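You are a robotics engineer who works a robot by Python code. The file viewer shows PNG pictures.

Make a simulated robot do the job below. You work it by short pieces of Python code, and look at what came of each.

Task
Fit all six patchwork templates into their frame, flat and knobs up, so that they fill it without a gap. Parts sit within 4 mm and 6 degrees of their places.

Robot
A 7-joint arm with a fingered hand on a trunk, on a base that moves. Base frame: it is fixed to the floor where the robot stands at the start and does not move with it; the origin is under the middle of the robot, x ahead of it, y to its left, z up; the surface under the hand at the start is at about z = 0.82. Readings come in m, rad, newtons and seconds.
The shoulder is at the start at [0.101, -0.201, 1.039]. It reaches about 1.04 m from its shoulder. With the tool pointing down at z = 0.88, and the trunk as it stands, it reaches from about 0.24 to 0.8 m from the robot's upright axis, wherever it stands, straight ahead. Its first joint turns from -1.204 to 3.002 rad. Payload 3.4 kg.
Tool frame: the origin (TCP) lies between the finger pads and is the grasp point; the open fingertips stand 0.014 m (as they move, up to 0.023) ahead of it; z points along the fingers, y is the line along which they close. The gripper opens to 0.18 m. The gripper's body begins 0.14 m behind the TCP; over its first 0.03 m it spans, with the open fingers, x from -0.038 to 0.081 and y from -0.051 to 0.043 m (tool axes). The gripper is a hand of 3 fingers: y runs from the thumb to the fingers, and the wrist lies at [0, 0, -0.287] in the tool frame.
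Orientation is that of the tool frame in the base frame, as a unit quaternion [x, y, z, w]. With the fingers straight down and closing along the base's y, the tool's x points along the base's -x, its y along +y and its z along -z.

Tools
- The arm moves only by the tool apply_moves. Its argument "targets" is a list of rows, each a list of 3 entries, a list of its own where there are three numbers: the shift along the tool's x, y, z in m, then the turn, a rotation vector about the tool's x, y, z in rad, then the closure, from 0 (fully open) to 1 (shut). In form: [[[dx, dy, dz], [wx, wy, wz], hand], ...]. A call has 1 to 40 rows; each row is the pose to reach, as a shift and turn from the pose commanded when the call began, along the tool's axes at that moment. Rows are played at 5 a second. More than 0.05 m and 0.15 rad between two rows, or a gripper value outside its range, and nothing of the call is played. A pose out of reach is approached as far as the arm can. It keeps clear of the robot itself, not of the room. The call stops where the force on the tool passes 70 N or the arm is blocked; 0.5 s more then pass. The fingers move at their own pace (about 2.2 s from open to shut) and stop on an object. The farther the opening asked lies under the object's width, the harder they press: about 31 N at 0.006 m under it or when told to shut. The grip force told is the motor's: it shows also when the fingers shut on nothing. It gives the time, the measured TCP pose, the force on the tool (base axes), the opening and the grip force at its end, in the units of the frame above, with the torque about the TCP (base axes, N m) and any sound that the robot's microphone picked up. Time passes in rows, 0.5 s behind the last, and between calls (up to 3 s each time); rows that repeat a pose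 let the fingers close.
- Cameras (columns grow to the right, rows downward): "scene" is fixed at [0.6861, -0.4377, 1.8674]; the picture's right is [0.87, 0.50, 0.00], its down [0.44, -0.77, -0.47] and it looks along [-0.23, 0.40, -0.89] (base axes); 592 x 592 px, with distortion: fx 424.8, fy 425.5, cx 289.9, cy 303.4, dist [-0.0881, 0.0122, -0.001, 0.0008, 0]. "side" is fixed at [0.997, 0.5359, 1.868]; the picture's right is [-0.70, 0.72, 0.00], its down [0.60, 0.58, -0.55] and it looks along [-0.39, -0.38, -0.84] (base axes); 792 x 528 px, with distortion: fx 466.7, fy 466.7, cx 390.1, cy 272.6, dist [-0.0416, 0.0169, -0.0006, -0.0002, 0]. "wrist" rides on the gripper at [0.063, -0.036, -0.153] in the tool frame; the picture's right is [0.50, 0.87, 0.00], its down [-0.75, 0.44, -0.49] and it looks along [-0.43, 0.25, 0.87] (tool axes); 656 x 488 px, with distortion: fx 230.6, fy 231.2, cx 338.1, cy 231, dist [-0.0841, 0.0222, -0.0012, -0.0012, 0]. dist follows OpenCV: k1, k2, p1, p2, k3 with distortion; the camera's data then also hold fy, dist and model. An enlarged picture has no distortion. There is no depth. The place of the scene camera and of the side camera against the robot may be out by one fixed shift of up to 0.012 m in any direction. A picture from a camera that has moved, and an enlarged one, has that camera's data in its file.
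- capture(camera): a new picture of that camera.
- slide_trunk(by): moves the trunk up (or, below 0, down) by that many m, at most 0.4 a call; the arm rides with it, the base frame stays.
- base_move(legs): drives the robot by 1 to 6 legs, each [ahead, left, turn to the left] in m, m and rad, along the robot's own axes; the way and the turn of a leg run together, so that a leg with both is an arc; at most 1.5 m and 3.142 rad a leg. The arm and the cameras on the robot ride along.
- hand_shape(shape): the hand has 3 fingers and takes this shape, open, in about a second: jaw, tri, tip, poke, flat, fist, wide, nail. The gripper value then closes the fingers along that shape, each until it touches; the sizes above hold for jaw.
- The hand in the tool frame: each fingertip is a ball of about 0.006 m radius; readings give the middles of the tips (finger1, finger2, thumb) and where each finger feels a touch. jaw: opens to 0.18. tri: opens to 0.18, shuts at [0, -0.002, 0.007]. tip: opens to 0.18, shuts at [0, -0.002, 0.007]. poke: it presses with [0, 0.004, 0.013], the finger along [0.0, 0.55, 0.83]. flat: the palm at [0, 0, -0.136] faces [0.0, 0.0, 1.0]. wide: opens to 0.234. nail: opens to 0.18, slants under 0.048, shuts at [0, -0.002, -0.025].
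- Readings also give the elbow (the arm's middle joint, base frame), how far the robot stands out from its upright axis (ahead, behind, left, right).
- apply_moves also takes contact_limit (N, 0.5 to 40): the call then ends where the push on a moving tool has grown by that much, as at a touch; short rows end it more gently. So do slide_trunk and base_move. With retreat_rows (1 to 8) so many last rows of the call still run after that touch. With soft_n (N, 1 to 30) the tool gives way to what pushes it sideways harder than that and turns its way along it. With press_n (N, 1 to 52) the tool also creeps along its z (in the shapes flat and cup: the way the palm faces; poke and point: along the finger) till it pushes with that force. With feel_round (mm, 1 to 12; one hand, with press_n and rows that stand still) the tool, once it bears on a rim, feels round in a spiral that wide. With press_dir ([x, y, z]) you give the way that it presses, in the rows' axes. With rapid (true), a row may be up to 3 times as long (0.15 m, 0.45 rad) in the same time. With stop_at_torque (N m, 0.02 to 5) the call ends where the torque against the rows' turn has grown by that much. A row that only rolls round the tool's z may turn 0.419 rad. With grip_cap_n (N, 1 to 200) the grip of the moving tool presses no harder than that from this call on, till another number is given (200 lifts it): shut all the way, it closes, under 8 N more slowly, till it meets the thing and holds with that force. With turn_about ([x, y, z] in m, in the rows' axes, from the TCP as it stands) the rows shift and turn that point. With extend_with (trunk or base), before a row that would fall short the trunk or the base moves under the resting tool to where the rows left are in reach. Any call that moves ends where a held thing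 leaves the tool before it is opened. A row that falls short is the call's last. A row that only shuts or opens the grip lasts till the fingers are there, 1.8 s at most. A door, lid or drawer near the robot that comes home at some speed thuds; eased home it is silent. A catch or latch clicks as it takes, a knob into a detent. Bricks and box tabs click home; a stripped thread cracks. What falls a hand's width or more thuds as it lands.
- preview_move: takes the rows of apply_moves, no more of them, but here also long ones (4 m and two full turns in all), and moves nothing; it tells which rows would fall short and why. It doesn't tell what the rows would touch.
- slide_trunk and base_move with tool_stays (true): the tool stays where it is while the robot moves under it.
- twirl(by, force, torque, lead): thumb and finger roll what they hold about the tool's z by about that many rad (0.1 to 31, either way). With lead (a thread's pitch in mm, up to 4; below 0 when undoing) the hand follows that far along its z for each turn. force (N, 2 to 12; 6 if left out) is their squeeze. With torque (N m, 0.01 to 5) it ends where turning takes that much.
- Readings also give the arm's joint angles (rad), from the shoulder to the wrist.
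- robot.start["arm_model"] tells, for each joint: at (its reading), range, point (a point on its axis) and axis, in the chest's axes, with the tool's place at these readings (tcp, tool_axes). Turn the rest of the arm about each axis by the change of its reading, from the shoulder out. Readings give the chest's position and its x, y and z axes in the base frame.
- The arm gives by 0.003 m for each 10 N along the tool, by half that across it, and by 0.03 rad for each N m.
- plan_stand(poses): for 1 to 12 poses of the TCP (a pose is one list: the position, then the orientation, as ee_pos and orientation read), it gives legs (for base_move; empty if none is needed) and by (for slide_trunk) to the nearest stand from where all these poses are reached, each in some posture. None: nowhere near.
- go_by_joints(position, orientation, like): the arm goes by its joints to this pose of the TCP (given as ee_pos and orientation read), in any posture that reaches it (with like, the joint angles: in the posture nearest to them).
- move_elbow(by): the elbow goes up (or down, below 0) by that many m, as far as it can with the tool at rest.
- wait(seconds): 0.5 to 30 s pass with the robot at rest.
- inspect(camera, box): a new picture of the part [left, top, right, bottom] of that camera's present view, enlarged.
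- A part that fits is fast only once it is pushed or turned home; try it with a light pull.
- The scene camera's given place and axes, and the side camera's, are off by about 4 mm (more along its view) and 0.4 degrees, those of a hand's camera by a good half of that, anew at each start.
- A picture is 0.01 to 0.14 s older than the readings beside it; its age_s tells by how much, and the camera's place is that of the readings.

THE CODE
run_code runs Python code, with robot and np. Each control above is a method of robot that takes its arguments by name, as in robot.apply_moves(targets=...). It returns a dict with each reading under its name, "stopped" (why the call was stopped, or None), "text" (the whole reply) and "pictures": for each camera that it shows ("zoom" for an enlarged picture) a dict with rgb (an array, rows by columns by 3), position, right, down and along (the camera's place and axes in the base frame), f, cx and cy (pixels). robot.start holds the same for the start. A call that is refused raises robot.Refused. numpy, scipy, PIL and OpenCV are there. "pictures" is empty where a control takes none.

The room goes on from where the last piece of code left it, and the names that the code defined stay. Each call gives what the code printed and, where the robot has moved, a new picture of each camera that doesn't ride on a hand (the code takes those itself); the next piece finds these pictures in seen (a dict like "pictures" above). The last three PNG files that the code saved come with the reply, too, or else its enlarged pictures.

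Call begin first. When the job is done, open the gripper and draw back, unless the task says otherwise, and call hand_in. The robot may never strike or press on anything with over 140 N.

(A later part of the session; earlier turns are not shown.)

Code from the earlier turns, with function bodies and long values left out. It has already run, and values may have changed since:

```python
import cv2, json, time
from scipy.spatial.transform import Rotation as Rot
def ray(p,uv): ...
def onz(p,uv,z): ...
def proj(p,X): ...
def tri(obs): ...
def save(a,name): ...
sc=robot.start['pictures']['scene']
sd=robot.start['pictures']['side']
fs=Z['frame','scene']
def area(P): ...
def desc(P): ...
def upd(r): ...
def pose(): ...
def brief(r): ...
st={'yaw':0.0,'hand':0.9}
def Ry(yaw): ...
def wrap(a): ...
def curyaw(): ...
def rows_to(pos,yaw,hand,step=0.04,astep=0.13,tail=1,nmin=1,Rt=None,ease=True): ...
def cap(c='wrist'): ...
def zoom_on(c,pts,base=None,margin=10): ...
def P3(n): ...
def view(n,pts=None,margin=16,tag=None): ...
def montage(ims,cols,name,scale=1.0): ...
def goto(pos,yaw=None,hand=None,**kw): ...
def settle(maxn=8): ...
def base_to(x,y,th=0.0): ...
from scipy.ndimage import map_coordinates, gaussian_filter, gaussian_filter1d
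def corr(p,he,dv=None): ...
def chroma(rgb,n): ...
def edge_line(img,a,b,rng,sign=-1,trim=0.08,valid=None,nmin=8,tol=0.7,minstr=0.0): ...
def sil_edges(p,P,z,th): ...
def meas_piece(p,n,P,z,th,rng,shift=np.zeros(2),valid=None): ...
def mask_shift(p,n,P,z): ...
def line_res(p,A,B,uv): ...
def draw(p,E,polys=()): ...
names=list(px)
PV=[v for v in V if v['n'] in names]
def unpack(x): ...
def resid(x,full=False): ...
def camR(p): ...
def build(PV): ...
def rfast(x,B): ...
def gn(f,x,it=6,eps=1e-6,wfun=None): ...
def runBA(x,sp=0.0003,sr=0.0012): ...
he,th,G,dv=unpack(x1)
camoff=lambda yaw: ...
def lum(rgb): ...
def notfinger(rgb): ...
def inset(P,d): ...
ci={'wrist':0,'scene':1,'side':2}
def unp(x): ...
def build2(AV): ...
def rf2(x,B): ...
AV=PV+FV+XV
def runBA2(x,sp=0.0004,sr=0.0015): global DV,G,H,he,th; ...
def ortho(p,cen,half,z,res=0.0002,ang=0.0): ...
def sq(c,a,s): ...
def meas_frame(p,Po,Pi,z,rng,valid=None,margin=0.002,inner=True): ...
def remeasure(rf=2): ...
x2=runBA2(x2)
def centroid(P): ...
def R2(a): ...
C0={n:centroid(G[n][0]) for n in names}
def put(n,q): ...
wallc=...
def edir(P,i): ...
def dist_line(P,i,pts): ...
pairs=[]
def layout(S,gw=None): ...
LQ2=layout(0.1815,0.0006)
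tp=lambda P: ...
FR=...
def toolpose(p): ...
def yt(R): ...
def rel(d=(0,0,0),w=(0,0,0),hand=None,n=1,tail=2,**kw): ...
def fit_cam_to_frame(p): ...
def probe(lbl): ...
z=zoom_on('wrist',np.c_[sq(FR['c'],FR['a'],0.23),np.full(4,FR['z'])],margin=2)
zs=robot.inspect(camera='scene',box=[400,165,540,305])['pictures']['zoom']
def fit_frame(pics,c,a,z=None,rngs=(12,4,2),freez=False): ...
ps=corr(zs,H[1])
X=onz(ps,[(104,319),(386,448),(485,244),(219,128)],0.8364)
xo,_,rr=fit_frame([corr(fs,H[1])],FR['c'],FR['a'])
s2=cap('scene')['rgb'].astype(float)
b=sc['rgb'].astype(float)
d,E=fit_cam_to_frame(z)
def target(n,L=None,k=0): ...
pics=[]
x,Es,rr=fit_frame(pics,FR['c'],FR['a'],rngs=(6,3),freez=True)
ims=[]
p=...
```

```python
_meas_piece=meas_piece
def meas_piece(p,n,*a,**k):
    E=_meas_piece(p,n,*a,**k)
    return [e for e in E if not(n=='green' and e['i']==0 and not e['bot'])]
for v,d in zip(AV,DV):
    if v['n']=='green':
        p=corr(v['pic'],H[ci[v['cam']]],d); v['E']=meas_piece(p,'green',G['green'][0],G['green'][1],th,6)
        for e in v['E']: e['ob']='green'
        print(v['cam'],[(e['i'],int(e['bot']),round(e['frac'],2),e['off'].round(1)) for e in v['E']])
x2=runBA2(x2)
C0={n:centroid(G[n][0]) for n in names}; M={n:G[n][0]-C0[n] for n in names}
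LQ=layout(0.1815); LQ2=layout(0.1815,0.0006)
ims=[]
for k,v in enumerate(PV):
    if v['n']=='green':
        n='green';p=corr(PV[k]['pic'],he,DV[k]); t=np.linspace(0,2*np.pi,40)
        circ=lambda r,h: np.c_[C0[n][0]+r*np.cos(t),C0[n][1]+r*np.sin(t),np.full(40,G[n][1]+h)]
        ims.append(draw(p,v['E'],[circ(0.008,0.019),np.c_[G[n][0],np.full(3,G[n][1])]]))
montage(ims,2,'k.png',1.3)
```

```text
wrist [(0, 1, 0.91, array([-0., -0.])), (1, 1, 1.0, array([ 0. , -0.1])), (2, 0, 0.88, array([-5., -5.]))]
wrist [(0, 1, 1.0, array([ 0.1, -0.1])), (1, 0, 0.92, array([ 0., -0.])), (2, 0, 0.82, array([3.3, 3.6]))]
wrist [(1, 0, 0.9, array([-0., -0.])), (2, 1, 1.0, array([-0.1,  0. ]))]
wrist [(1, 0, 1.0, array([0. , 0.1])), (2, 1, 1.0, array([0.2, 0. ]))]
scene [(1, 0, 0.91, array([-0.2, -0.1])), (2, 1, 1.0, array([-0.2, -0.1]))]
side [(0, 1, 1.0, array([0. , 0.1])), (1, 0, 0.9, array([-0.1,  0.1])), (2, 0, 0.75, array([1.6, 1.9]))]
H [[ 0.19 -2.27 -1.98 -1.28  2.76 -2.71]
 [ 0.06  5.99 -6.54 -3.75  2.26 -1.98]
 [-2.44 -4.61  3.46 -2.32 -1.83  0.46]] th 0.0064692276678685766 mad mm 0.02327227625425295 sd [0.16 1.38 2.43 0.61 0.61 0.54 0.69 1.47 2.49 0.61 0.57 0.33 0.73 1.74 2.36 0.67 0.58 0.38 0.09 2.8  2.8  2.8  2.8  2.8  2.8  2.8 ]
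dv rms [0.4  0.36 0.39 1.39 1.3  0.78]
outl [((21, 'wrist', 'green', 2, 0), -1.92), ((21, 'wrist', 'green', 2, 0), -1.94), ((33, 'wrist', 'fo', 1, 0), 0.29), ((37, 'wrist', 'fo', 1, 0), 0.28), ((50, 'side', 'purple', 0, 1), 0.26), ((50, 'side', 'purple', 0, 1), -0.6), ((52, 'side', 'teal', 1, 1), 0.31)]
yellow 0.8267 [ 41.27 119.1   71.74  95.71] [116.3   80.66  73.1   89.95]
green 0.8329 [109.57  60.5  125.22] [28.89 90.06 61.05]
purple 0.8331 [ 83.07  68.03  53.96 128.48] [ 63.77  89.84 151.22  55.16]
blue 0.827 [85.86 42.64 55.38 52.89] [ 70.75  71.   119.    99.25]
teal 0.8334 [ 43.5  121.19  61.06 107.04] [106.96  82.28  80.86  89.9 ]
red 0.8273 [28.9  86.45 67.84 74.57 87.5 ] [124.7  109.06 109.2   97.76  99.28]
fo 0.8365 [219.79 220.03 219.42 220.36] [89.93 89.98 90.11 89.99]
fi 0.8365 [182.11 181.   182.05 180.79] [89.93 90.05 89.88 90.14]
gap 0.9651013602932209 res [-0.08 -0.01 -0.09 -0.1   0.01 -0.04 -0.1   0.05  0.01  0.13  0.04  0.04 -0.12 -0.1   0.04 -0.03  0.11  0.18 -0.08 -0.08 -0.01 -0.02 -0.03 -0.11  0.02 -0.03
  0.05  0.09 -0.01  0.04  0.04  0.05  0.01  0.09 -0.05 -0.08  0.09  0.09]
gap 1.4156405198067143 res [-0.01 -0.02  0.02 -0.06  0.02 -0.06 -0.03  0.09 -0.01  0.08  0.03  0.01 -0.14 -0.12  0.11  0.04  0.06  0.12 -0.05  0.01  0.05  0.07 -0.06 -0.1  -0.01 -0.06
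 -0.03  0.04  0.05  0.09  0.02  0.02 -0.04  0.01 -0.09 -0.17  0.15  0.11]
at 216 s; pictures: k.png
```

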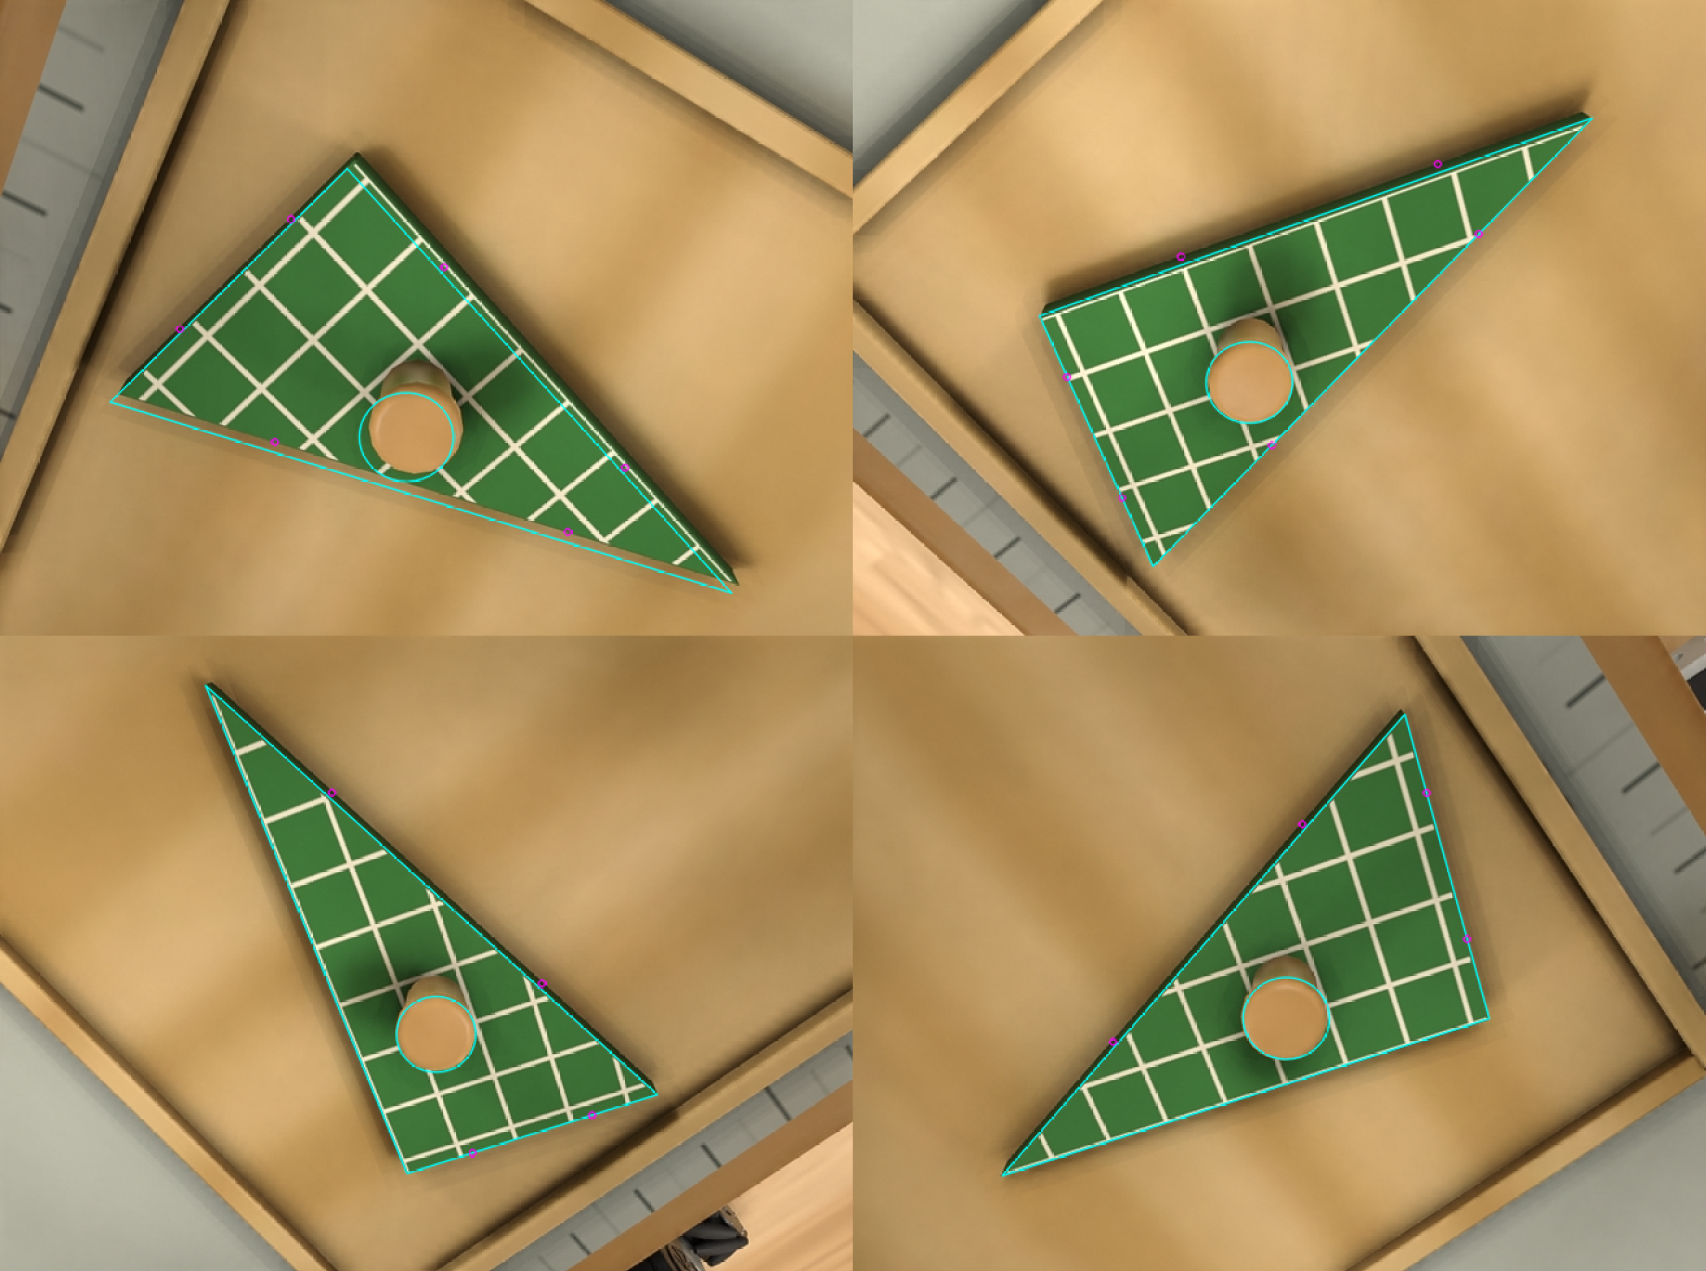

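```python
TH=th
def prism(n,x):
    """x: cx,cy,theta,ztop,tiltx,tilty -> top and bottom vertices"""
    R=Rot.from_rotvec([x[4],x[5],0])*Rot.from_rotvec([0,0,x[2]]); c=np.array([x[0],x[1],x[3]]); m=len(M[n])
    return R.apply(np.c_[M[n],np.zeros(m)])+c, R.apply(np.c_[M[n],np.full(m,-TH)])+c
def meas_prism(p,n,x,rng,valid=None,shift=np.zeros(2),toponly=(),skip=(),minfrac=0.45,img=None):
    img=chroma(p['rgb'],n) if img is None else img; T,Bt=prism(n,x); E=[]; m=len(T)
    cen=proj(p,T.mean(0))[0]+shift
    for i in range(m):
        if i in skip: continue
        j=(i+1)%m; no=np.cross(T[j]-T[i],T[i]-Bt[i]); bot=bool((p['position']-T[i])@no>0)
        if bot and i in toponly: continue
        if n=='green' and i==0 and not bot: continue
        X=Bt if bot else T; a,b=proj(p,X[[i,j]])+shift
        t=b-a; nrm=np.array([-t[1],t[0]]); sign=1 if (cen-a)@nrm>0 else -1
        im=np.minimum(img,0.0)*3 if (n=='green' and i==0 and False) else img
        e=edge_line(im,a,b,rng,sign,valid=valid,minstr=0.012,tol=0.6)
        if e is not None and e['frac']>minfrac and e['n']>=12: e.update(i=i,bot=bot); E.append(e)
    return E
def prism_res(p,n,x,E):
    T,Bt=prism(n,x); m=len(T)
    return np.concatenate([line_res(p,(Bt if e['bot'] else T)[e['i']],(Bt if e['bot'] else T)[(e['i']+1)%m],e['uv']) for e in E]) if E else np.zeros(0)
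def fit_prism(p,n,x0,sig,rngs=(12,4,2.5),valid=None,shift=np.zeros(2),**kw):
    x=np.array(x0,float); x0=x.copy(); sig=np.array(sig)
    for k,rng in enumerate(rngs):
        E=meas_prism(p,n,x,rng,valid,shift if k==0 else np.zeros(2),**kw); m=2*len(E)
        f=lambda x: np.r_[prism_res(p,n,x,E)/0.00006,(x-x0)/sig]
        x,J=gn(f,x,2); x,J=gn(f,x,4,wfun=lambda r:np.r_[1/np.sqrt(1+(r[:m]/3)**2),np.ones(6)])
    return x,E,prism_res(p,n,x,E)*1000,np.sqrt(np.diag(np.linalg.inv(J.T@J)))
def rawzoom(pts,margin=8): 
    base=dict(last_wrist()); return zoom_on('wrist',pts,base,margin)
def last_wrist(): return cap()
PS={n:np.array([*C0[n],0,G[n][1],0,0]) for n in names}
def look_flat(n,x=None,valid=None,rngs=(14,4,2.5)):
    x=PS[n] if x is None else x
    w=cap(); z=zoom_on('wrist',prism(n,x)[0],corr(w,he),14); p=corr(z,he)
    xx,E,rr,sd_=fit_prism(p,n,x,[.003,.003,.03,.0006,.0015,.0015],rngs=rngs,valid=None if valid is None else valid(z))
    tp,TR=toolpose(z)
    print(n,'pose',xx.round(4),'edges',[e['i'] for e in E],'res',np.abs(rr).max().round(2),'rel tool',((np.r_[xx[:2],xx[3]]-tp)*1000).round(2))
    return xx,tp,TR,draw(p,E,[prism(n,xx)[0]])
def approach(n,yaw,hand=0.7):
    x=PS[n]
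    goto(np.r_[x[:2],x[3]+0.09],yaw,0.3,tail=2); goto(np.r_[x[:2],x[3]+0.055],yaw,0.3,tail=3)
    xx,tp,TR,im=look_flat(n); save(im,'a.png')
    assert np.linalg.norm(xx[:2]-x[:2])<0.004
    d=np.r_[xx[:2],xx[3]+0.0178]-tp; y,t=yt(TR)
    rel((d[0],d[1],0),(-t[0],-t[1],0),hand=hand,tail=5)
    r=rel((0,0,d[2]+0.004),n=5,tail=0); r=rel((0,0,-0.004),n=3,tail=1,contact_limit=3); brief(r)
    return xx
goto([0.66,0.45,0.95],3.4,0.3)
base_to(0.05,0.68)
xx=approach('yellow',3.40)
w=cap(); save(w['rgb'],'w.png'); print(toolpose(w)[0])
save(zoom_on('wrist',prism('yellow',xx)[0],w,20)['rgb'],'z.png')
```

```text
base None [0.0527, 0.6817, -0.002] [0.6133, 0.2515, 0.949] 0.1262
settled 1 [0.0527, 0.6816, -0.002] [0.6133, 0.2511, 0.9495]
yellow pose [ 0.4242  0.2851 -0.0005  0.8262 -0.0002  0.0004] edges [0, 1, 2, 3] res 0.03 rel tool [  0.58  -1.68 -53.9 ]
{'stopped': None, 'time': 231.5, 'ee_pos': [0.4243, 0.2853, 0.8452], 'orientation': [0.992, 0.127, -0.001, -0.002], 'contact_force': [0.0, 0.3, -0.4], 'gripper_width': 0.0536, 'finger_force': 0.0, 'fingertips': [[0.029, 0.0164, 0.0068], [-0.0296, 0.0168, 0.0085], [0.0008, -0.0325, 0.0071]]}
[0.42514116 0.2852408  0.84486211]
at 232 s; pictures: scene, side, a.png, w.png, z.png
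```

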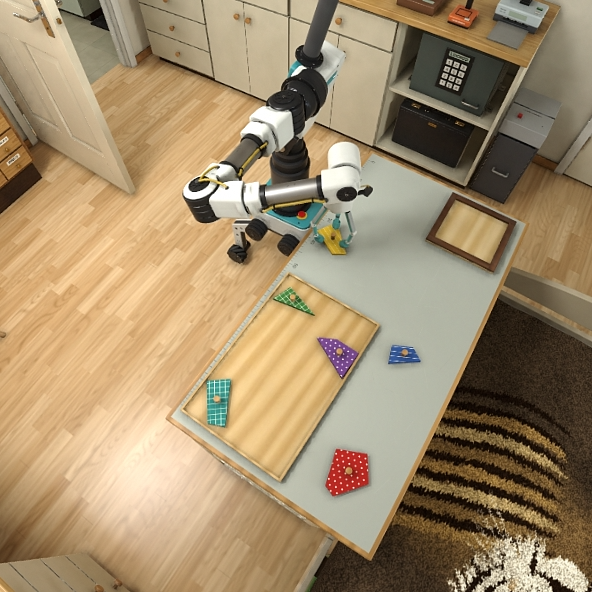

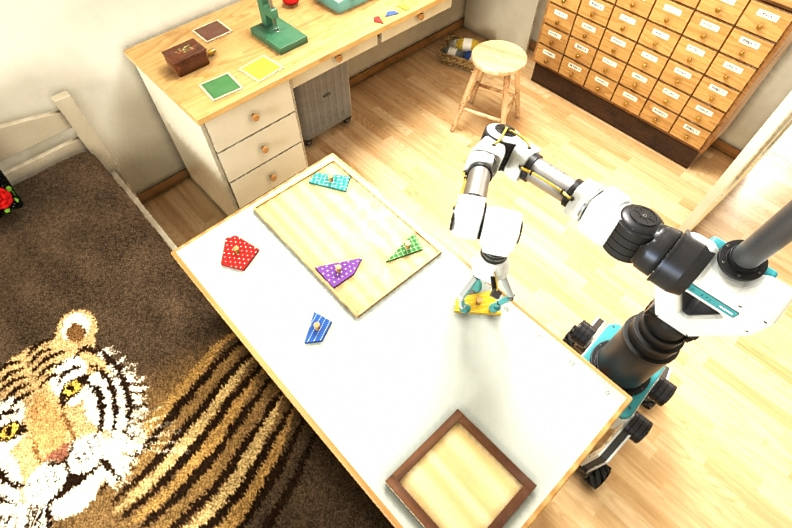

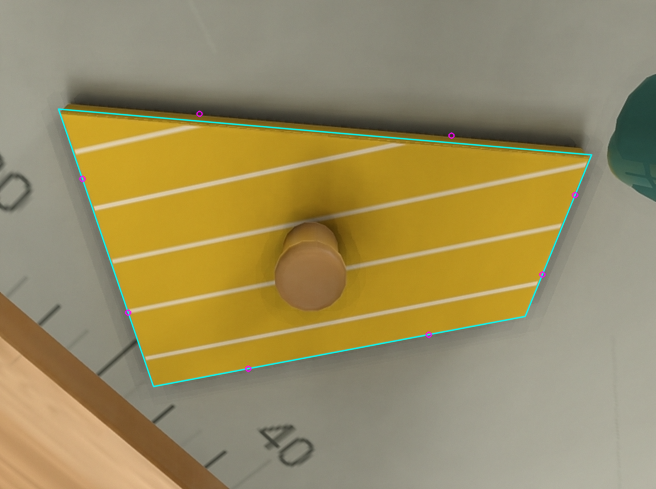

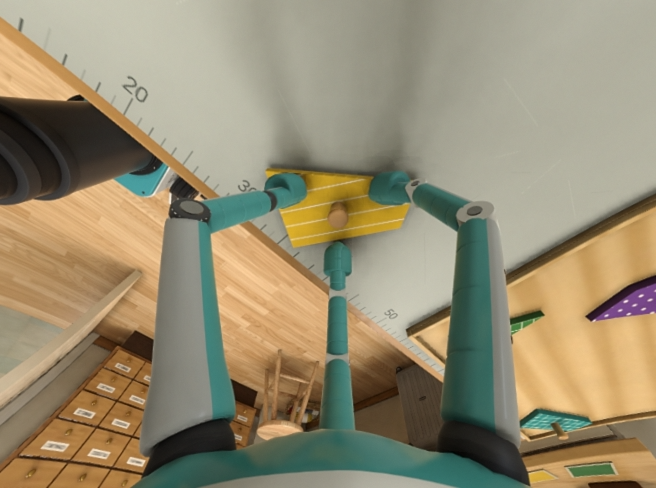

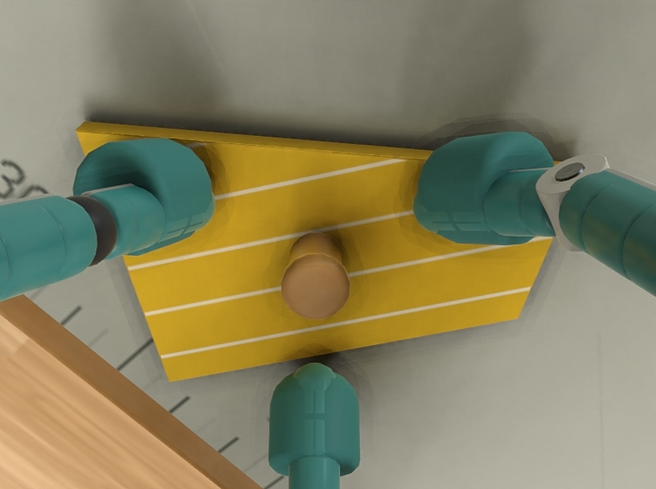

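```python
def close(capn=12):
    h0=st['hand']; rows=[[[0,0,0],[0,0,0],float(h)] for h in list(np.linspace(h0,0.9,7)[1:])+[0.92,0.94,0.96,1,1,1,1]]
    r=upd(robot.apply_moves(targets=rows,grip_cap_n=capn)); st['hand']=1.0
    print({k:r.get(k) for k in ('stopped','contact_force','mean force','gripper_width','finger_force','fingertips','touch')}); return r
r=close(12)
w=cap(); z1=zoom_on('wrist',prism('yellow',xx)[0],w,20)
r=rel((0,0,0.012),n=4); r=rel((0,0,0.03),n=3,tail=3); print(r['text'])
w=cap(); save(w['rgb'],'w.png')
z2=zoom_on('wrist',prism('yellow',xx+[0,0,0,0.042,0,0])[0],w,20)
montage([z1['rgb'],z2['rgb']],2,'z.png',1.3)
u,v_=proj(corr(sd,H[2]),[xx[0],xx[1],0.88])[0]
save(robot.inspect(camera='side',box=[int(u-66),int(v_-44),int(u+66),int(v_+44)])['pictures']['zoom']['rgb'],'s.png')
```

```text
{'stopped': None, 'contact_force': [-0.6, 0.1, -0.1], 'mean force': [-0.04, -0.01, -0.03], 'gripper_width': 0.0174, 'finger_force': 11.8, 'fingertips': [[0.0082, 0.0043, 0.0047], [-0.007, 0.0042, 0.0048], [0.0002, -0.0127, 0.005]], 'touch': [[0.0044, 0.0026, 0.0045], [-0.004, 0.0025, 0.0048], [0.0003, -0.0083, 0.0049]]}
time: 238.1
ee_pos: [0.4243, 0.2856, 0.8872]
orientation: [0.992, 0.127, -0.001, -0.002]
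contact_force: [-0.2, 0.3, -0.9]
mean force: [-0.05, -0.38, -0.08]
ft_torque: [0.03, 0.0, 0.0]
gripper_width: 0.0174
finger_force: 12.1
shape: tri
fingertips: [[0.0082, 0.0043, 0.0047], [-0.007, 0.0042, 0.0048], [0.0002, -0.0127, 0.005]]
touch: [[0.0044, 0.0033, 0.0053], [-0.0043, 0.0022, 0.0046], [0.0002, -0.0077, 0.0044]]
joint angles: [-1.112, 1.508, 1.834, 2.131, -1.342, 1.943, -1.292]
elbow: [0.1589, 0.0965, 1.0427]
joints allow a turn about the tool's z of: [4.189, -1.571]
trunk travel left (down, up): [-0.144, 0.398]
robot x, y, heading: [0.0527, 0.6815, -0.002]
stands out: [0.465, 0.279, 0.265, 0.663]
chest position: [0.1383, 0.6745, 1.0384]
chest axes: [[0.9584, -0.0021, -0.2853], [0.0039, 1.0, 0.0059], [0.2853, -0.0068, 0.9584]]
stops so far: 1
at 238 s; pictures: scene, side, w.png, z.png, s.png
```

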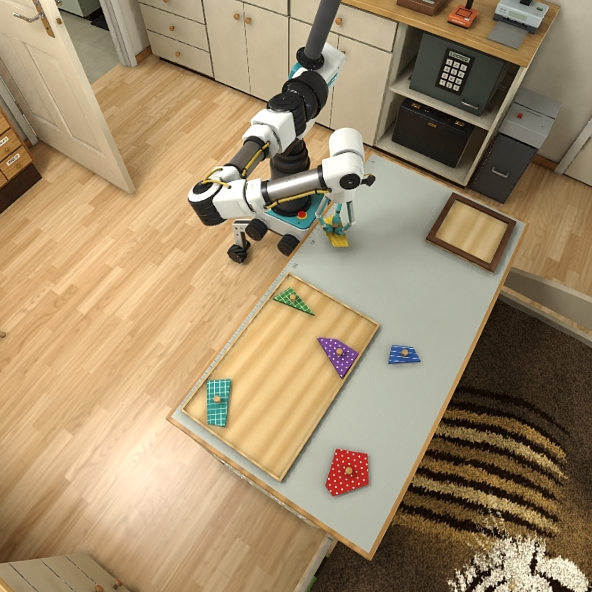

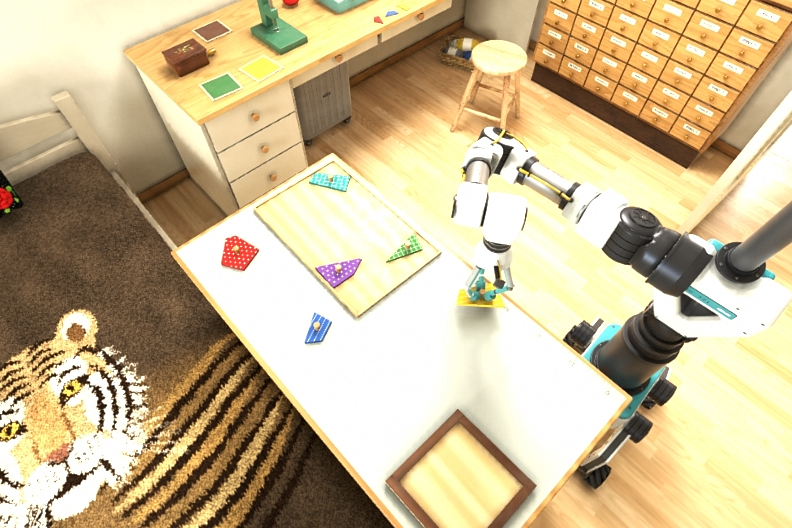

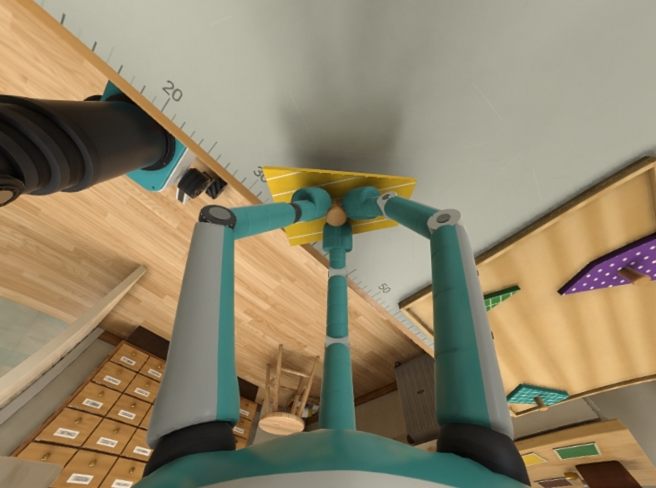

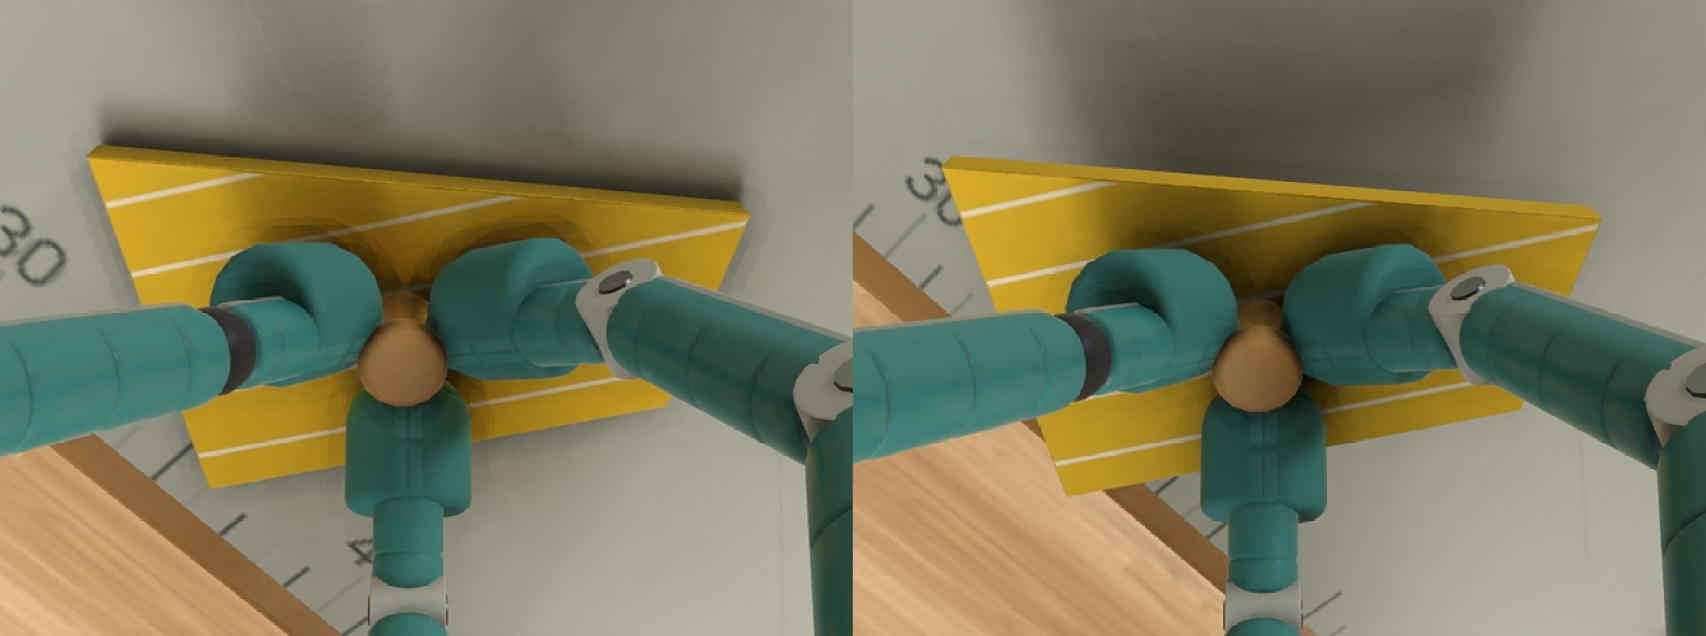

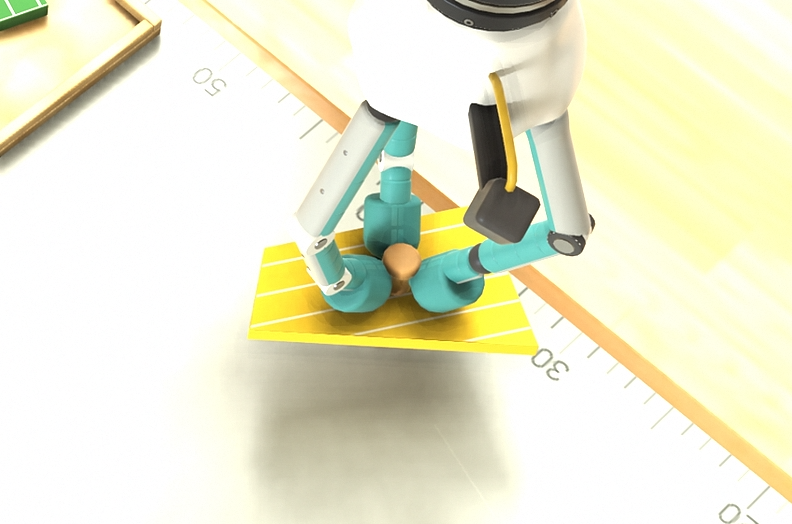

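```python
FPOLY=[[(334,198),(326,187),(312,184),(296,188),(289,200),(232,205),(212,203),(197,210),(194,225),(170,320),(144,445),(144,487),(240,487),(238,300),(237,238),(290,226),(304,223),(316,225),(332,214)],
[(342,198),(350,187),(366,183),(378,188),(392,189),(400,196),(436,205),(452,206),(463,215),(470,235),(497,330),(522,440),(522,487),(432,487),(432,300),(428,238),(390,221),(376,221),(358,221),(343,212)],
[(322,200),(350,200),(355,228),(355,252),(349,258),(350,300),(356,360),(357,487),(319,487),(321,360),(325,300),(326,258),(321,252),(320,228)]]
def densify(P,k=6):
    P=np.array(P,float); return np.vstack([P[i]+(P[(i+1)%len(P)]-P[i])*s for i in range(len(P)) for s in np.arange(k)/k])
_w=dict(w); _w.update(position=np.zeros(3),right=np.array([1.,0,0]),down=np.array([0,1.,0]),along=np.array([0,0,1.]))
FN=[(lambda d:d[:,:2]/d[:,2:])(ray(_w,densify(P))) for P in FPOLY]
def held_valid(z,grow=2.5):
    m=np.zeros(z['rgb'].shape[:2],np.uint8)
    for q in FN: cv2.fillPoly(m,[np.round(q*z['f']+[z['cx'],z['cy']]).astype(np.int32)],1)
    k=int(2*round(grow*z['f']/230.6)+1); m=cv2.dilate(m,cv2.getStructuringElement(cv2.MORPH_ELLIPSE,(k,k)))
    return m==0
def x2T(x):
    T=np.eye(4); T[:3,:3]=(Rot.from_rotvec([x[4],x[5],0])*Rot.from_rotvec([0,0,x[2]])).as_matrix(); T[:3,3]=[x[0],x[1],x[3]]; return T
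def T2x(T):
    zc=T[:3,2]; ax=np.cross([0,0,1],zc); s=np.linalg.norm(ax); tv=ax*(np.arcsin(s)/s if s>1e-9 else 1)
    Mx=Rot.from_rotvec(-tv).as_matrix()@T[:3,:3]
    return np.array([T[0,3],T[1,3],np.arctan2(Mx[1,0],Mx[0,0]),T[2,3],tv[0],tv[1]])
def camT(p):
    T=np.eye(4); T[:3,:3]=camR(p); T[:3,3]=p['position']; return T
HELD={}
def shade(im,valid):
    im=im.copy(); im[~valid]=(im[~valid]*0.6).astype(np.uint8); return im
def measure_held(n,x0=None,sig=(.003,.003,.05,.003,.03,.03),rngs=(14,4,2.5),dcam=None,verbose=True,**kw):
    w=cap(); p=corr(w,he,dcam)
    if x0 is None: x0=T2x(camT(p)@HELD['T'])
    z=zoom_on('wrist',prism(n,x0)[0],p,10); p=corr(z,he,dcam); val=held_valid(z)
    x,E,rr,sd_=fit_prism(p,n,x0,sig,rngs=rngs,valid=val,**kw)
    if verbose: print('held',n,x.round(4),'edges',[(e['i'],int(e['bot']),e['n']) for e in E],'res',np.abs(rr).max().round(2),'sd',(sd_*1000).round(2))
    HELD.update(n=n,Tnew=np.linalg.inv(camT(p))@x2T(x),p=p,x=x,E=E)
    return x,shade(draw(p,E,[prism(n,x)[0]]),val)
# on the table, just gripped
p=corr(z1,he); x,E,rr,sd_=fit_prism(p,'yellow',xx,(.003,.003,.05,.003,.03,.03),valid=held_valid(z1)); print('gripped',x.round(4),rr.round(2),(sd_*1000).round(2))
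HELD['T']=np.linalg.inv(camT(p))@x2T(x)
x,im=measure_held('yellow'); HELD['T']=HELD['Tnew']
goto([0.58,0.30,0.92],3.6,1.0)
r=upd(robot.move_elbow(by=0.1)); print(r['elbow'],r['joint angles'])
x,im2=measure_held('yellow')
base_to(0.09,0.88)
x,im3=measure_held('yellow'); HELD['T']=HELD['Tnew']
montage([im,im3],2,'z.png',1.2)
```

```text
gripped [ 0.4255  0.2871 -0.006   0.8272  0.0032  0.006 ] [-0.02  0.02  0.    0.    0.   -0.    0.    0.  ] [0.08 0.09 2.29 0.1  5.73 3.71]
held yellow [ 0.4246  0.2859 -0.0005  0.8691  0.0128  0.01  ] edges [(0, 0, 24), (1, 1, 176), (2, 0, 52), (3, 0, 75)] res 0.06 sd [0.09 0.09 2.48 0.11 5.62 4.5 ]
[0.2839, 0.1248, 1.1167] [-0.949, 1.899, 1.48, 1.689, -1.426, 1.824, -1.574]
held yellow [ 0.5808  0.3007  0.1903  0.9008  0.0373 -0.0162] edges [(0, 0, 23), (1, 1, 236), (2, 0, 62), (3, 0, 94)] res 0.02 sd [0.08 0.07 2.28 0.1  4.91 4.15]
base None [0.082, 0.8789, -0.005] [0.6169, 0.4981, 0.9191] 0.0167
settled 1 [0.082, 0.879, -0.005] [0.6169, 0.4986, 0.9193]
held yellow [ 0.6195  0.5008  0.1994  0.9023  0.0493 -0.0144] edges [(0, 0, 24), (1, 1, 218), (2, 0, 61), (3, 0, 94)] res 0.05 sd [0.08 0.07 2.36 0.1  4.89 4.14]
at 246 s; pictures: scene, side, z.png
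```

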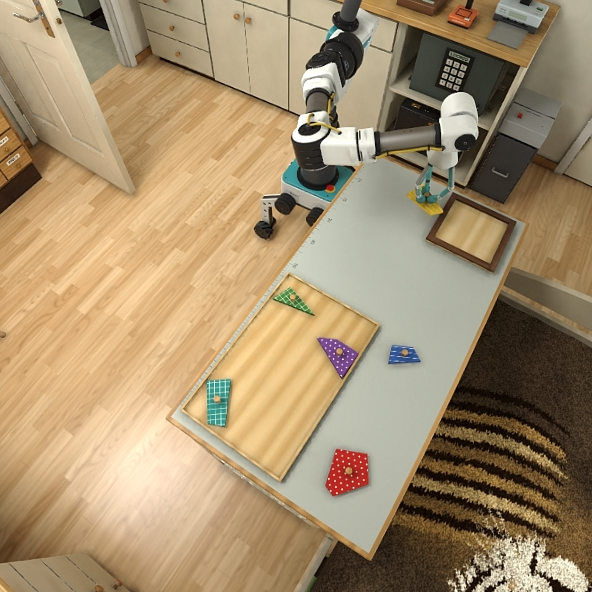

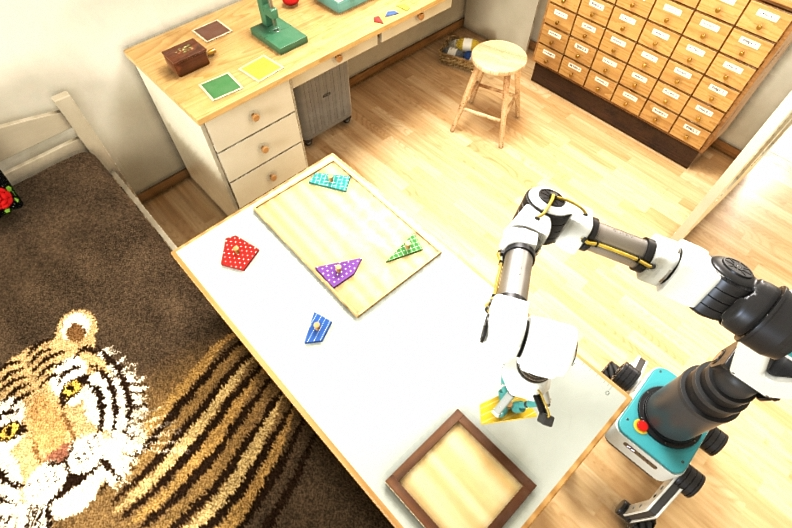

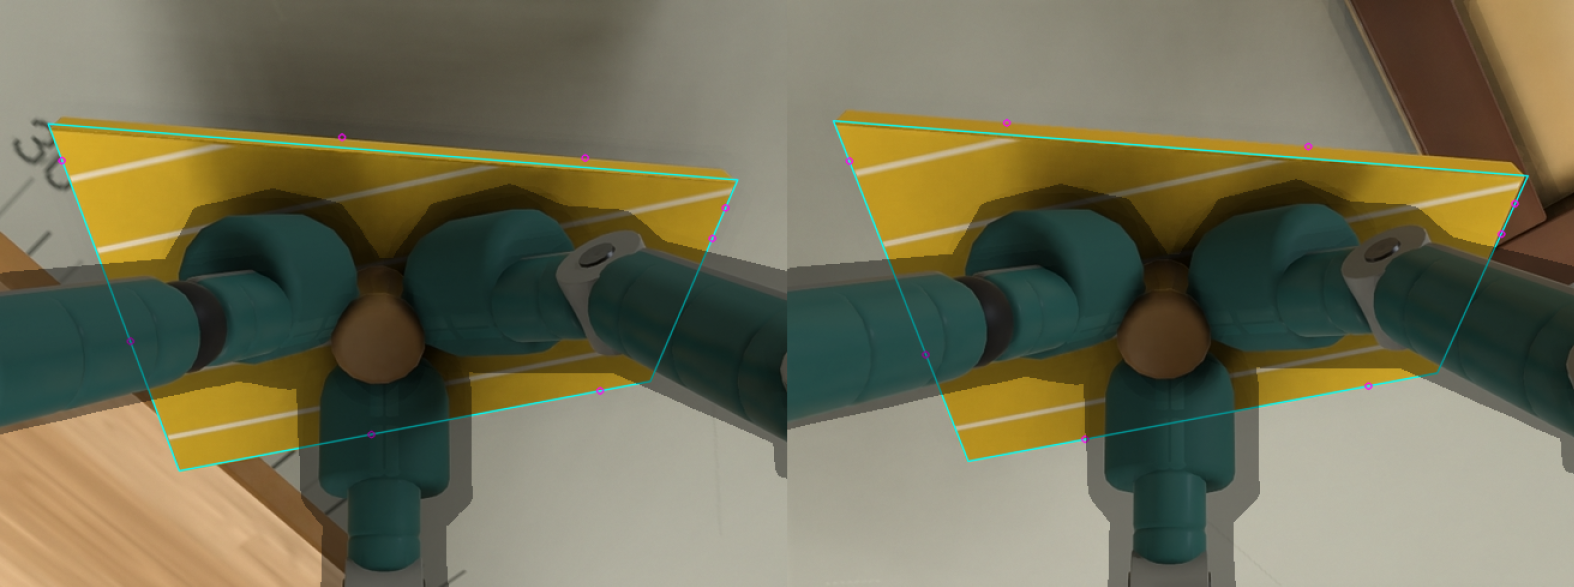

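```python
def frame_pts(s=None): return np.c_[sq(FR['c'],FR['a'],FR['so'] if s is None else s),np.full(4,FR['z'])]
def loc_cam(valid=held_valid,extra_occ=None,rngs=(7,2.5),w=None):
    """camera correction from the frame's outer top edges"""
    w=cap() if w is None else w
    z=zoom_on('wrist',frame_pts(0.225),corr(w,he),2); val=valid(z)
    if HELD.get('n') and valid is held_valid:
        p=corr(z,he); T,Bt=prism(HELD['n'],T2x(camT(p)@HELD['T'])); m=np.zeros(val.shape,np.uint8)
        cv2.fillConvexPoly(m,cv2.convexHull(proj(p,np.vstack([T,Bt])).astype(np.int32)),1); val&=cv2.dilate(m,np.ones((15,15),np.uint8))==0
    Po,Pi=sq(FR['c'],FR['a'],FR['so']),sq(FR['c'],FR['a'],FR['si']); d=np.zeros(6)
    for rng in rngs:
        E=meas_frame(corr(z,he,d),Po,Pi,FR['z'],rng,valid=val,inner=False)
        if len(E)<3: save(shade(draw(corr(z,he,d),E,[frame_pts()]),val),'fail.png'); raise RuntimeError('frame not found')
        m=2*len(E)
        def f(d):
            q=corr(z,he,d); r=[line_res(q,np.r_[Po[e['i']],FR['z']],np.r_[Po[(e['i']+1)%4],FR['z']],e['uv'])/0.0001 for e in E]
            return np.r_[np.concatenate(r),d/np.array([.001,.001,.0006,.0015,.0015,.003])]
        d,J=gn(f,d,2); d,J=gn(f,d,3,wfun=lambda r:np.r_[1/np.sqrt(1+(r[:m]/3)**2),np.ones(6)])
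    return d,E,f(d)[:m]*0.1,shade(draw(corr(z,he,d),E,[frame_pts(),frame_pts(FR['si'])]),val),z
ZFLOOR=0.8297
def gaps(n,x,placed=None):
    """smallest clearance (mm) to each wall and each placed piece"""
    Q=prism(n,x)[0][:,:2]; W=sq(FR['c'],FR['a'],FR['si']); out={}
    for a,i,w_ in wallc:
        if a==n: out['w%d'%w_]=(-dist_line(W,w_,Q[[i,(i+1)%len(Q)]])*1000).round(2).tolist()
    for a,i,b,j in pairs:
        if b==n: a,i,b,j=b,j,a,i
        if a==n and b in PLACED:
            B=prism(b,PLACED[b])[0][:,:2]; e=B[(j+1)%len(B)]-B[j]; L=np.linalg.norm(e); e/=L
            A2=Q[[i,(i+1)%len(Q)]]; s=(A2-B[j])@e; dd=dist_line(B,j,A2); sc_=np.clip(s,0,L)
            out[b]=((dd[0]+(dd[1]-dd[0])*(sc_-s[0])/(s[1]-s[0]))*1000).round(2).tolist()
    return out
PLACED={}
def observe(n,sig=(.002,.002,.03,.001,.02,.02),**kw):
    d,E,rr,im,z=loc_cam()
    x,im2=measure_held(n,dcam=d,rngs=(7,2.5),sig=sig,verbose=False,**kw); HELD['T']=HELD['Tnew']
    p=HELD['p']; tp,TR=toolpose(z); tp=z['position']+d[:3]+Rot.from_rotvec(d[3:]).apply(tp-z['position'])
    res=np.abs(prism_res(p,n,x,HELD['E'])).max()*1000
    OBS.update(x=x,tp=tp,ims=[im,im2],d=d)
    print(' obs x',x.round(4),'bot-floor %.2f'%((x[3]-TH-ZFLOOR)*1000),'fe',len(E),'%.2f'%np.abs(rr).max(),'pe',[e['i'] for e in HELD['E']],'%.2f'%res,'d',(d*1000).round(1),gaps(n,x))
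    return x
OBS={}
def correct(tgt,ztop,tilt=True,gain=1.0,**kw):
    x=OBS['x']; w=np.array([-x[4]*tilt,-x[5]*tilt,wrap(tgt[2]-x[2])])*gain
    c=np.array([x[0],x[1],x[3]]); dc=np.r_[(tgt[:2]-c[:2])*gain,ztop-c[2]]
    dd=dc+Rot.from_rotvec(w).apply(OBS['tp']-c)-(OBS['tp']-c)
    n=int(max(1,np.ceil(np.linalg.norm(dd)/0.008),np.ceil(np.linalg.norm(w)/0.05)))
    print(' move',(dd*1000).round(2),(w*1000).round(1))
    return rel(dd,w,n=n,tail=2,**kw)
def check_frame_scene():
    u=proj(corr(sc,H[1]),frame_pts(0.26)); lo=u.min(0);hi=u.max(0)
    zz=robot.inspect(camera='scene',box=[int(lo[0]),int(lo[1]),int(hi[0]),int(hi[1])])['pictures']['zoom']; p=corr(zz,H[1])
    x,Es,rr=fit_frame([p],FR['c'],FR['a'],rngs=(6,2)); print('frame by scene: shift mm',((x[:2]-FR['c'])*1000).round(2),'mrad',round((x[2]-FR['a'])*1000,1),len(Es[0]))
    return x,p
FR['c']=np.array([0.7855,0.5268]); FR['a']=-0.0450
check_frame_scene()
n='yellow'; tgt=target(n)
x,_=measure_held(n); HELD['T']=HELD['Tnew']
goto(np.r_[tgt[:2],0.89],curyaw()+wrap(tgt[2]-x[2]),1.0,step=0.02,astep=0.08,tail=3)
observe(n); correct(tgt,0.853); observe(n)
montage(OBS['ims'],2,'z.png',1.3)
```

```text
frame by scene: shift mm [0.18 0.12] mrad -0.5 3
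held yellow [ 0.6195  0.5008  0.1992  0.9023  0.0503 -0.0143] edges [(0, 0, 25), (1, 1, 214), (2, 0, 59), (3, 0, 93)] res 0.05 sd [0.08 0.07 2.38 0.11 4.9  4.14]
Traceback (most recent call last):
  File "code33", line 60, in <module>
    observe(n); correct(tgt,0.853); observe(n)
    ~~~~~~~^^^
  File "code33", line 35, in observe
    d,E,rr,im,z=loc_cam()
                ~~~~~~~^^
  File "code33", line 13, in loc_cam
    if len(E)<3: save(shade(draw(corr(z,he,d),E,[frame_pts()]),val),'fail.png'); raise RuntimeError('frame not found')
                                                                                 ^^^^^^^^^^^^^^^^^^^^^^^^^^^^^^^^^^^^^
RuntimeError: frame not found
at 249 s; pictures: scene, side, fail.png
```

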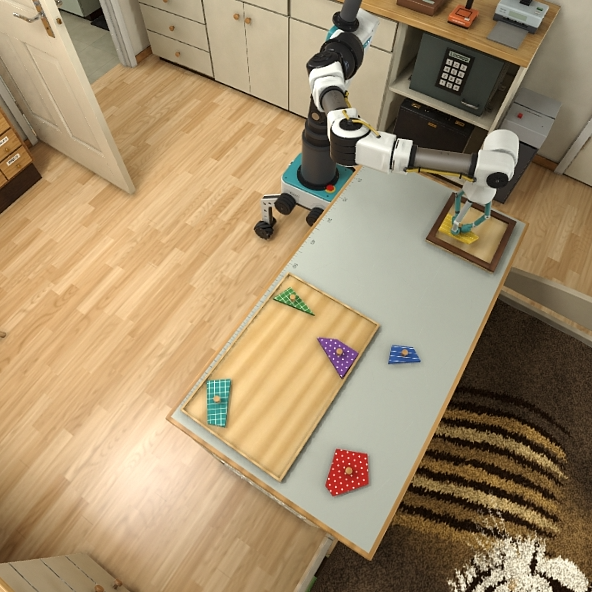

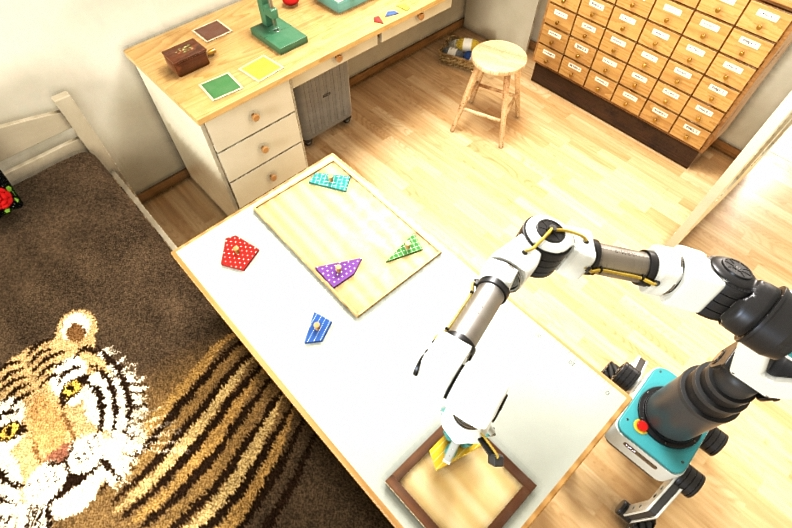

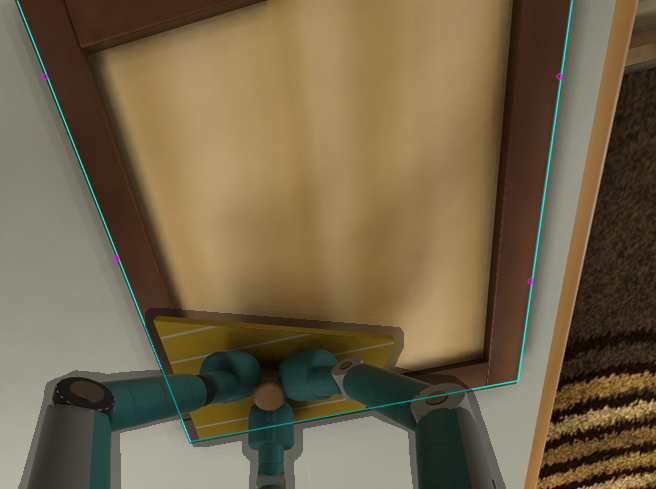

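```python
def meas_frame(p,Po,Pi,z,rng,valid=None,margin=0.002,inner=True,nmin=14):
    a_=gaussian_filter(p['rgb'].astype(float),(0.5,0.5,0)); E=[]
    img=(a_[...,1]-0.55*a_[...,0])/255.
    if valid is None: valid=notfinger(p['rgb'])
    for ob,P,sg in (('fo',Po,1),('fi',Pi,-1))[:2 if inner else 1]:
        for i in range(4):
            A,B=P[i],P[(i+1)%4]; e=(B-A)/np.linalg.norm(B-A); no=np.array([e[1],-e[0]])*sg
            if (p['position'][:2]-A)@no>-margin: continue
            a,b,c=proj(p,[np.r_[A,z],np.r_[B,z],np.r_[(A+B)/2+no*0.003,z]])
            t=b-a; nrm=np.array([-t[1],t[0]]); sign=1 if (c-(a+b)/2)@nrm>0 else -1
            ee=edge_line(img,a,b,rng,sign,valid=valid,minstr=0.004,trim=0.02,tol=0.5)
            if ee is not None and ee['frac']>0.6 and ee['n']>nmin: ee.update(i=i,bot=False,ob=ob); E.append(ee)
    return E
def occ_valid(z,valid,held=True):
    val=valid(z)
    if held and HELD.get('n'):
        p=corr(z,he); T,Bt=prism(HELD['n'],T2x(camT(p)@HELD['T'])); m=np.zeros(val.shape,np.uint8)
        cv2.fillConvexPoly(m,cv2.convexHull(proj(p,np.vstack([T,Bt])).astype(np.int32)),1); val=val&(cv2.dilate(m,np.ones((11,11),np.uint8))==0)
    return val
def loc_cam(valid=held_valid,held=True,rngs=(7,2.5)):
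    w=cap(); pw=corr(w,he); tp,_=toolpose(w)
    zs_=[zoom_on('wrist',frame_pts(0.225),pw,2)]
    near=np.clip((np.array([[-1,-1],[1,-1],[1,1],[-1,1]])*0.085+tp[:2]-FR['c'])@R2(FR['a']),-0.115,0.115)@R2(FR['a']).T+FR['c']
    zs_.append(zoom_on('wrist',np.c_[near,np.full(4,FR['z'])],pw,2))
    vals=[occ_valid(z,valid,held) for z in zs_]
    Po,Pi=sq(FR['c'],FR['a'],FR['so']),sq(FR['c'],FR['a'],FR['si']); d=np.zeros(6)
    for rng in rngs:
        Es=[meas_frame(corr(z,he,d),Po,Pi,FR['z'],rng*max(1,z['f']/350)**0.7,valid=val,inner=False) for z,val in zip(zs_,vals)]
        ids={e['i'] for E in Es for e in E}
        if len(ids)<3:
            montage([shade(draw(corr(z,he,d),E,[frame_pts()]),val) for z,E,val in zip(zs_,Es,vals)],2,'fail.png'); raise RuntimeError('frame not found')
        m=2*sum(map(len,Es))
        def f(d):
            r=[]
            for z,E in zip(zs_,Es):
                q=corr(z,he,d); r+=[line_res(q,np.r_[Po[e['i']],FR['z']],np.r_[Po[(e['i']+1)%4],FR['z']],e['uv'])/0.0001 for e in E]
            return np.r_[np.concatenate(r),d/np.array([.001,.001,.0006,.0015,.0015,.003])]
        d,J=gn(f,d,2); d,J=gn(f,d,3,wfun=lambda r:np.r_[1/np.sqrt(1+(r[:m]/3)**2),np.ones(6)])
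    z=zs_[1]
    return d,Es[0]+Es[1],f(d)[:m]*0.1,shade(draw(corr(z,he,d),Es[1],[frame_pts(),frame_pts(FR['si'])]),vals[1]),z
x,_=measure_held(n); HELD['T']=HELD['Tnew']
OBS.update(x=x,tp=toolpose(HELD['p'])[0]); OBS['tp']=toolpose(cap())[0]
correct(tgt,0.853); observe(n)
montage(OBS['ims'],2,'z.png',1.3)
```

```text
held yellow [ 0.74    0.4688  0.5432  0.8731  0.0084 -0.024 ] edges [(0, 0, 25), (1, 1, 114), (2, 0, 66), (3, 0, 94)] res 0.27 sd [0.09 0.09 2.37 0.11 3.8  5.44]
 move [  0.68  -1.04 -20.08] [ -8.4  24.  -10.8]
 obs x [ 0.7407  0.4695  0.5359  0.8532  0.0022 -0.0042] bot-floor 17.00 fe 5 0.07 pe [0, 1, 2, 3] 0.05 d [ 0.8 -0.3 -0.4  0.2 -1.2  0.3] {'w0': [2.3, 2.62], 'w3': [0.88, 1.05]}
at 250 s; pictures: scene, side, z.png
```

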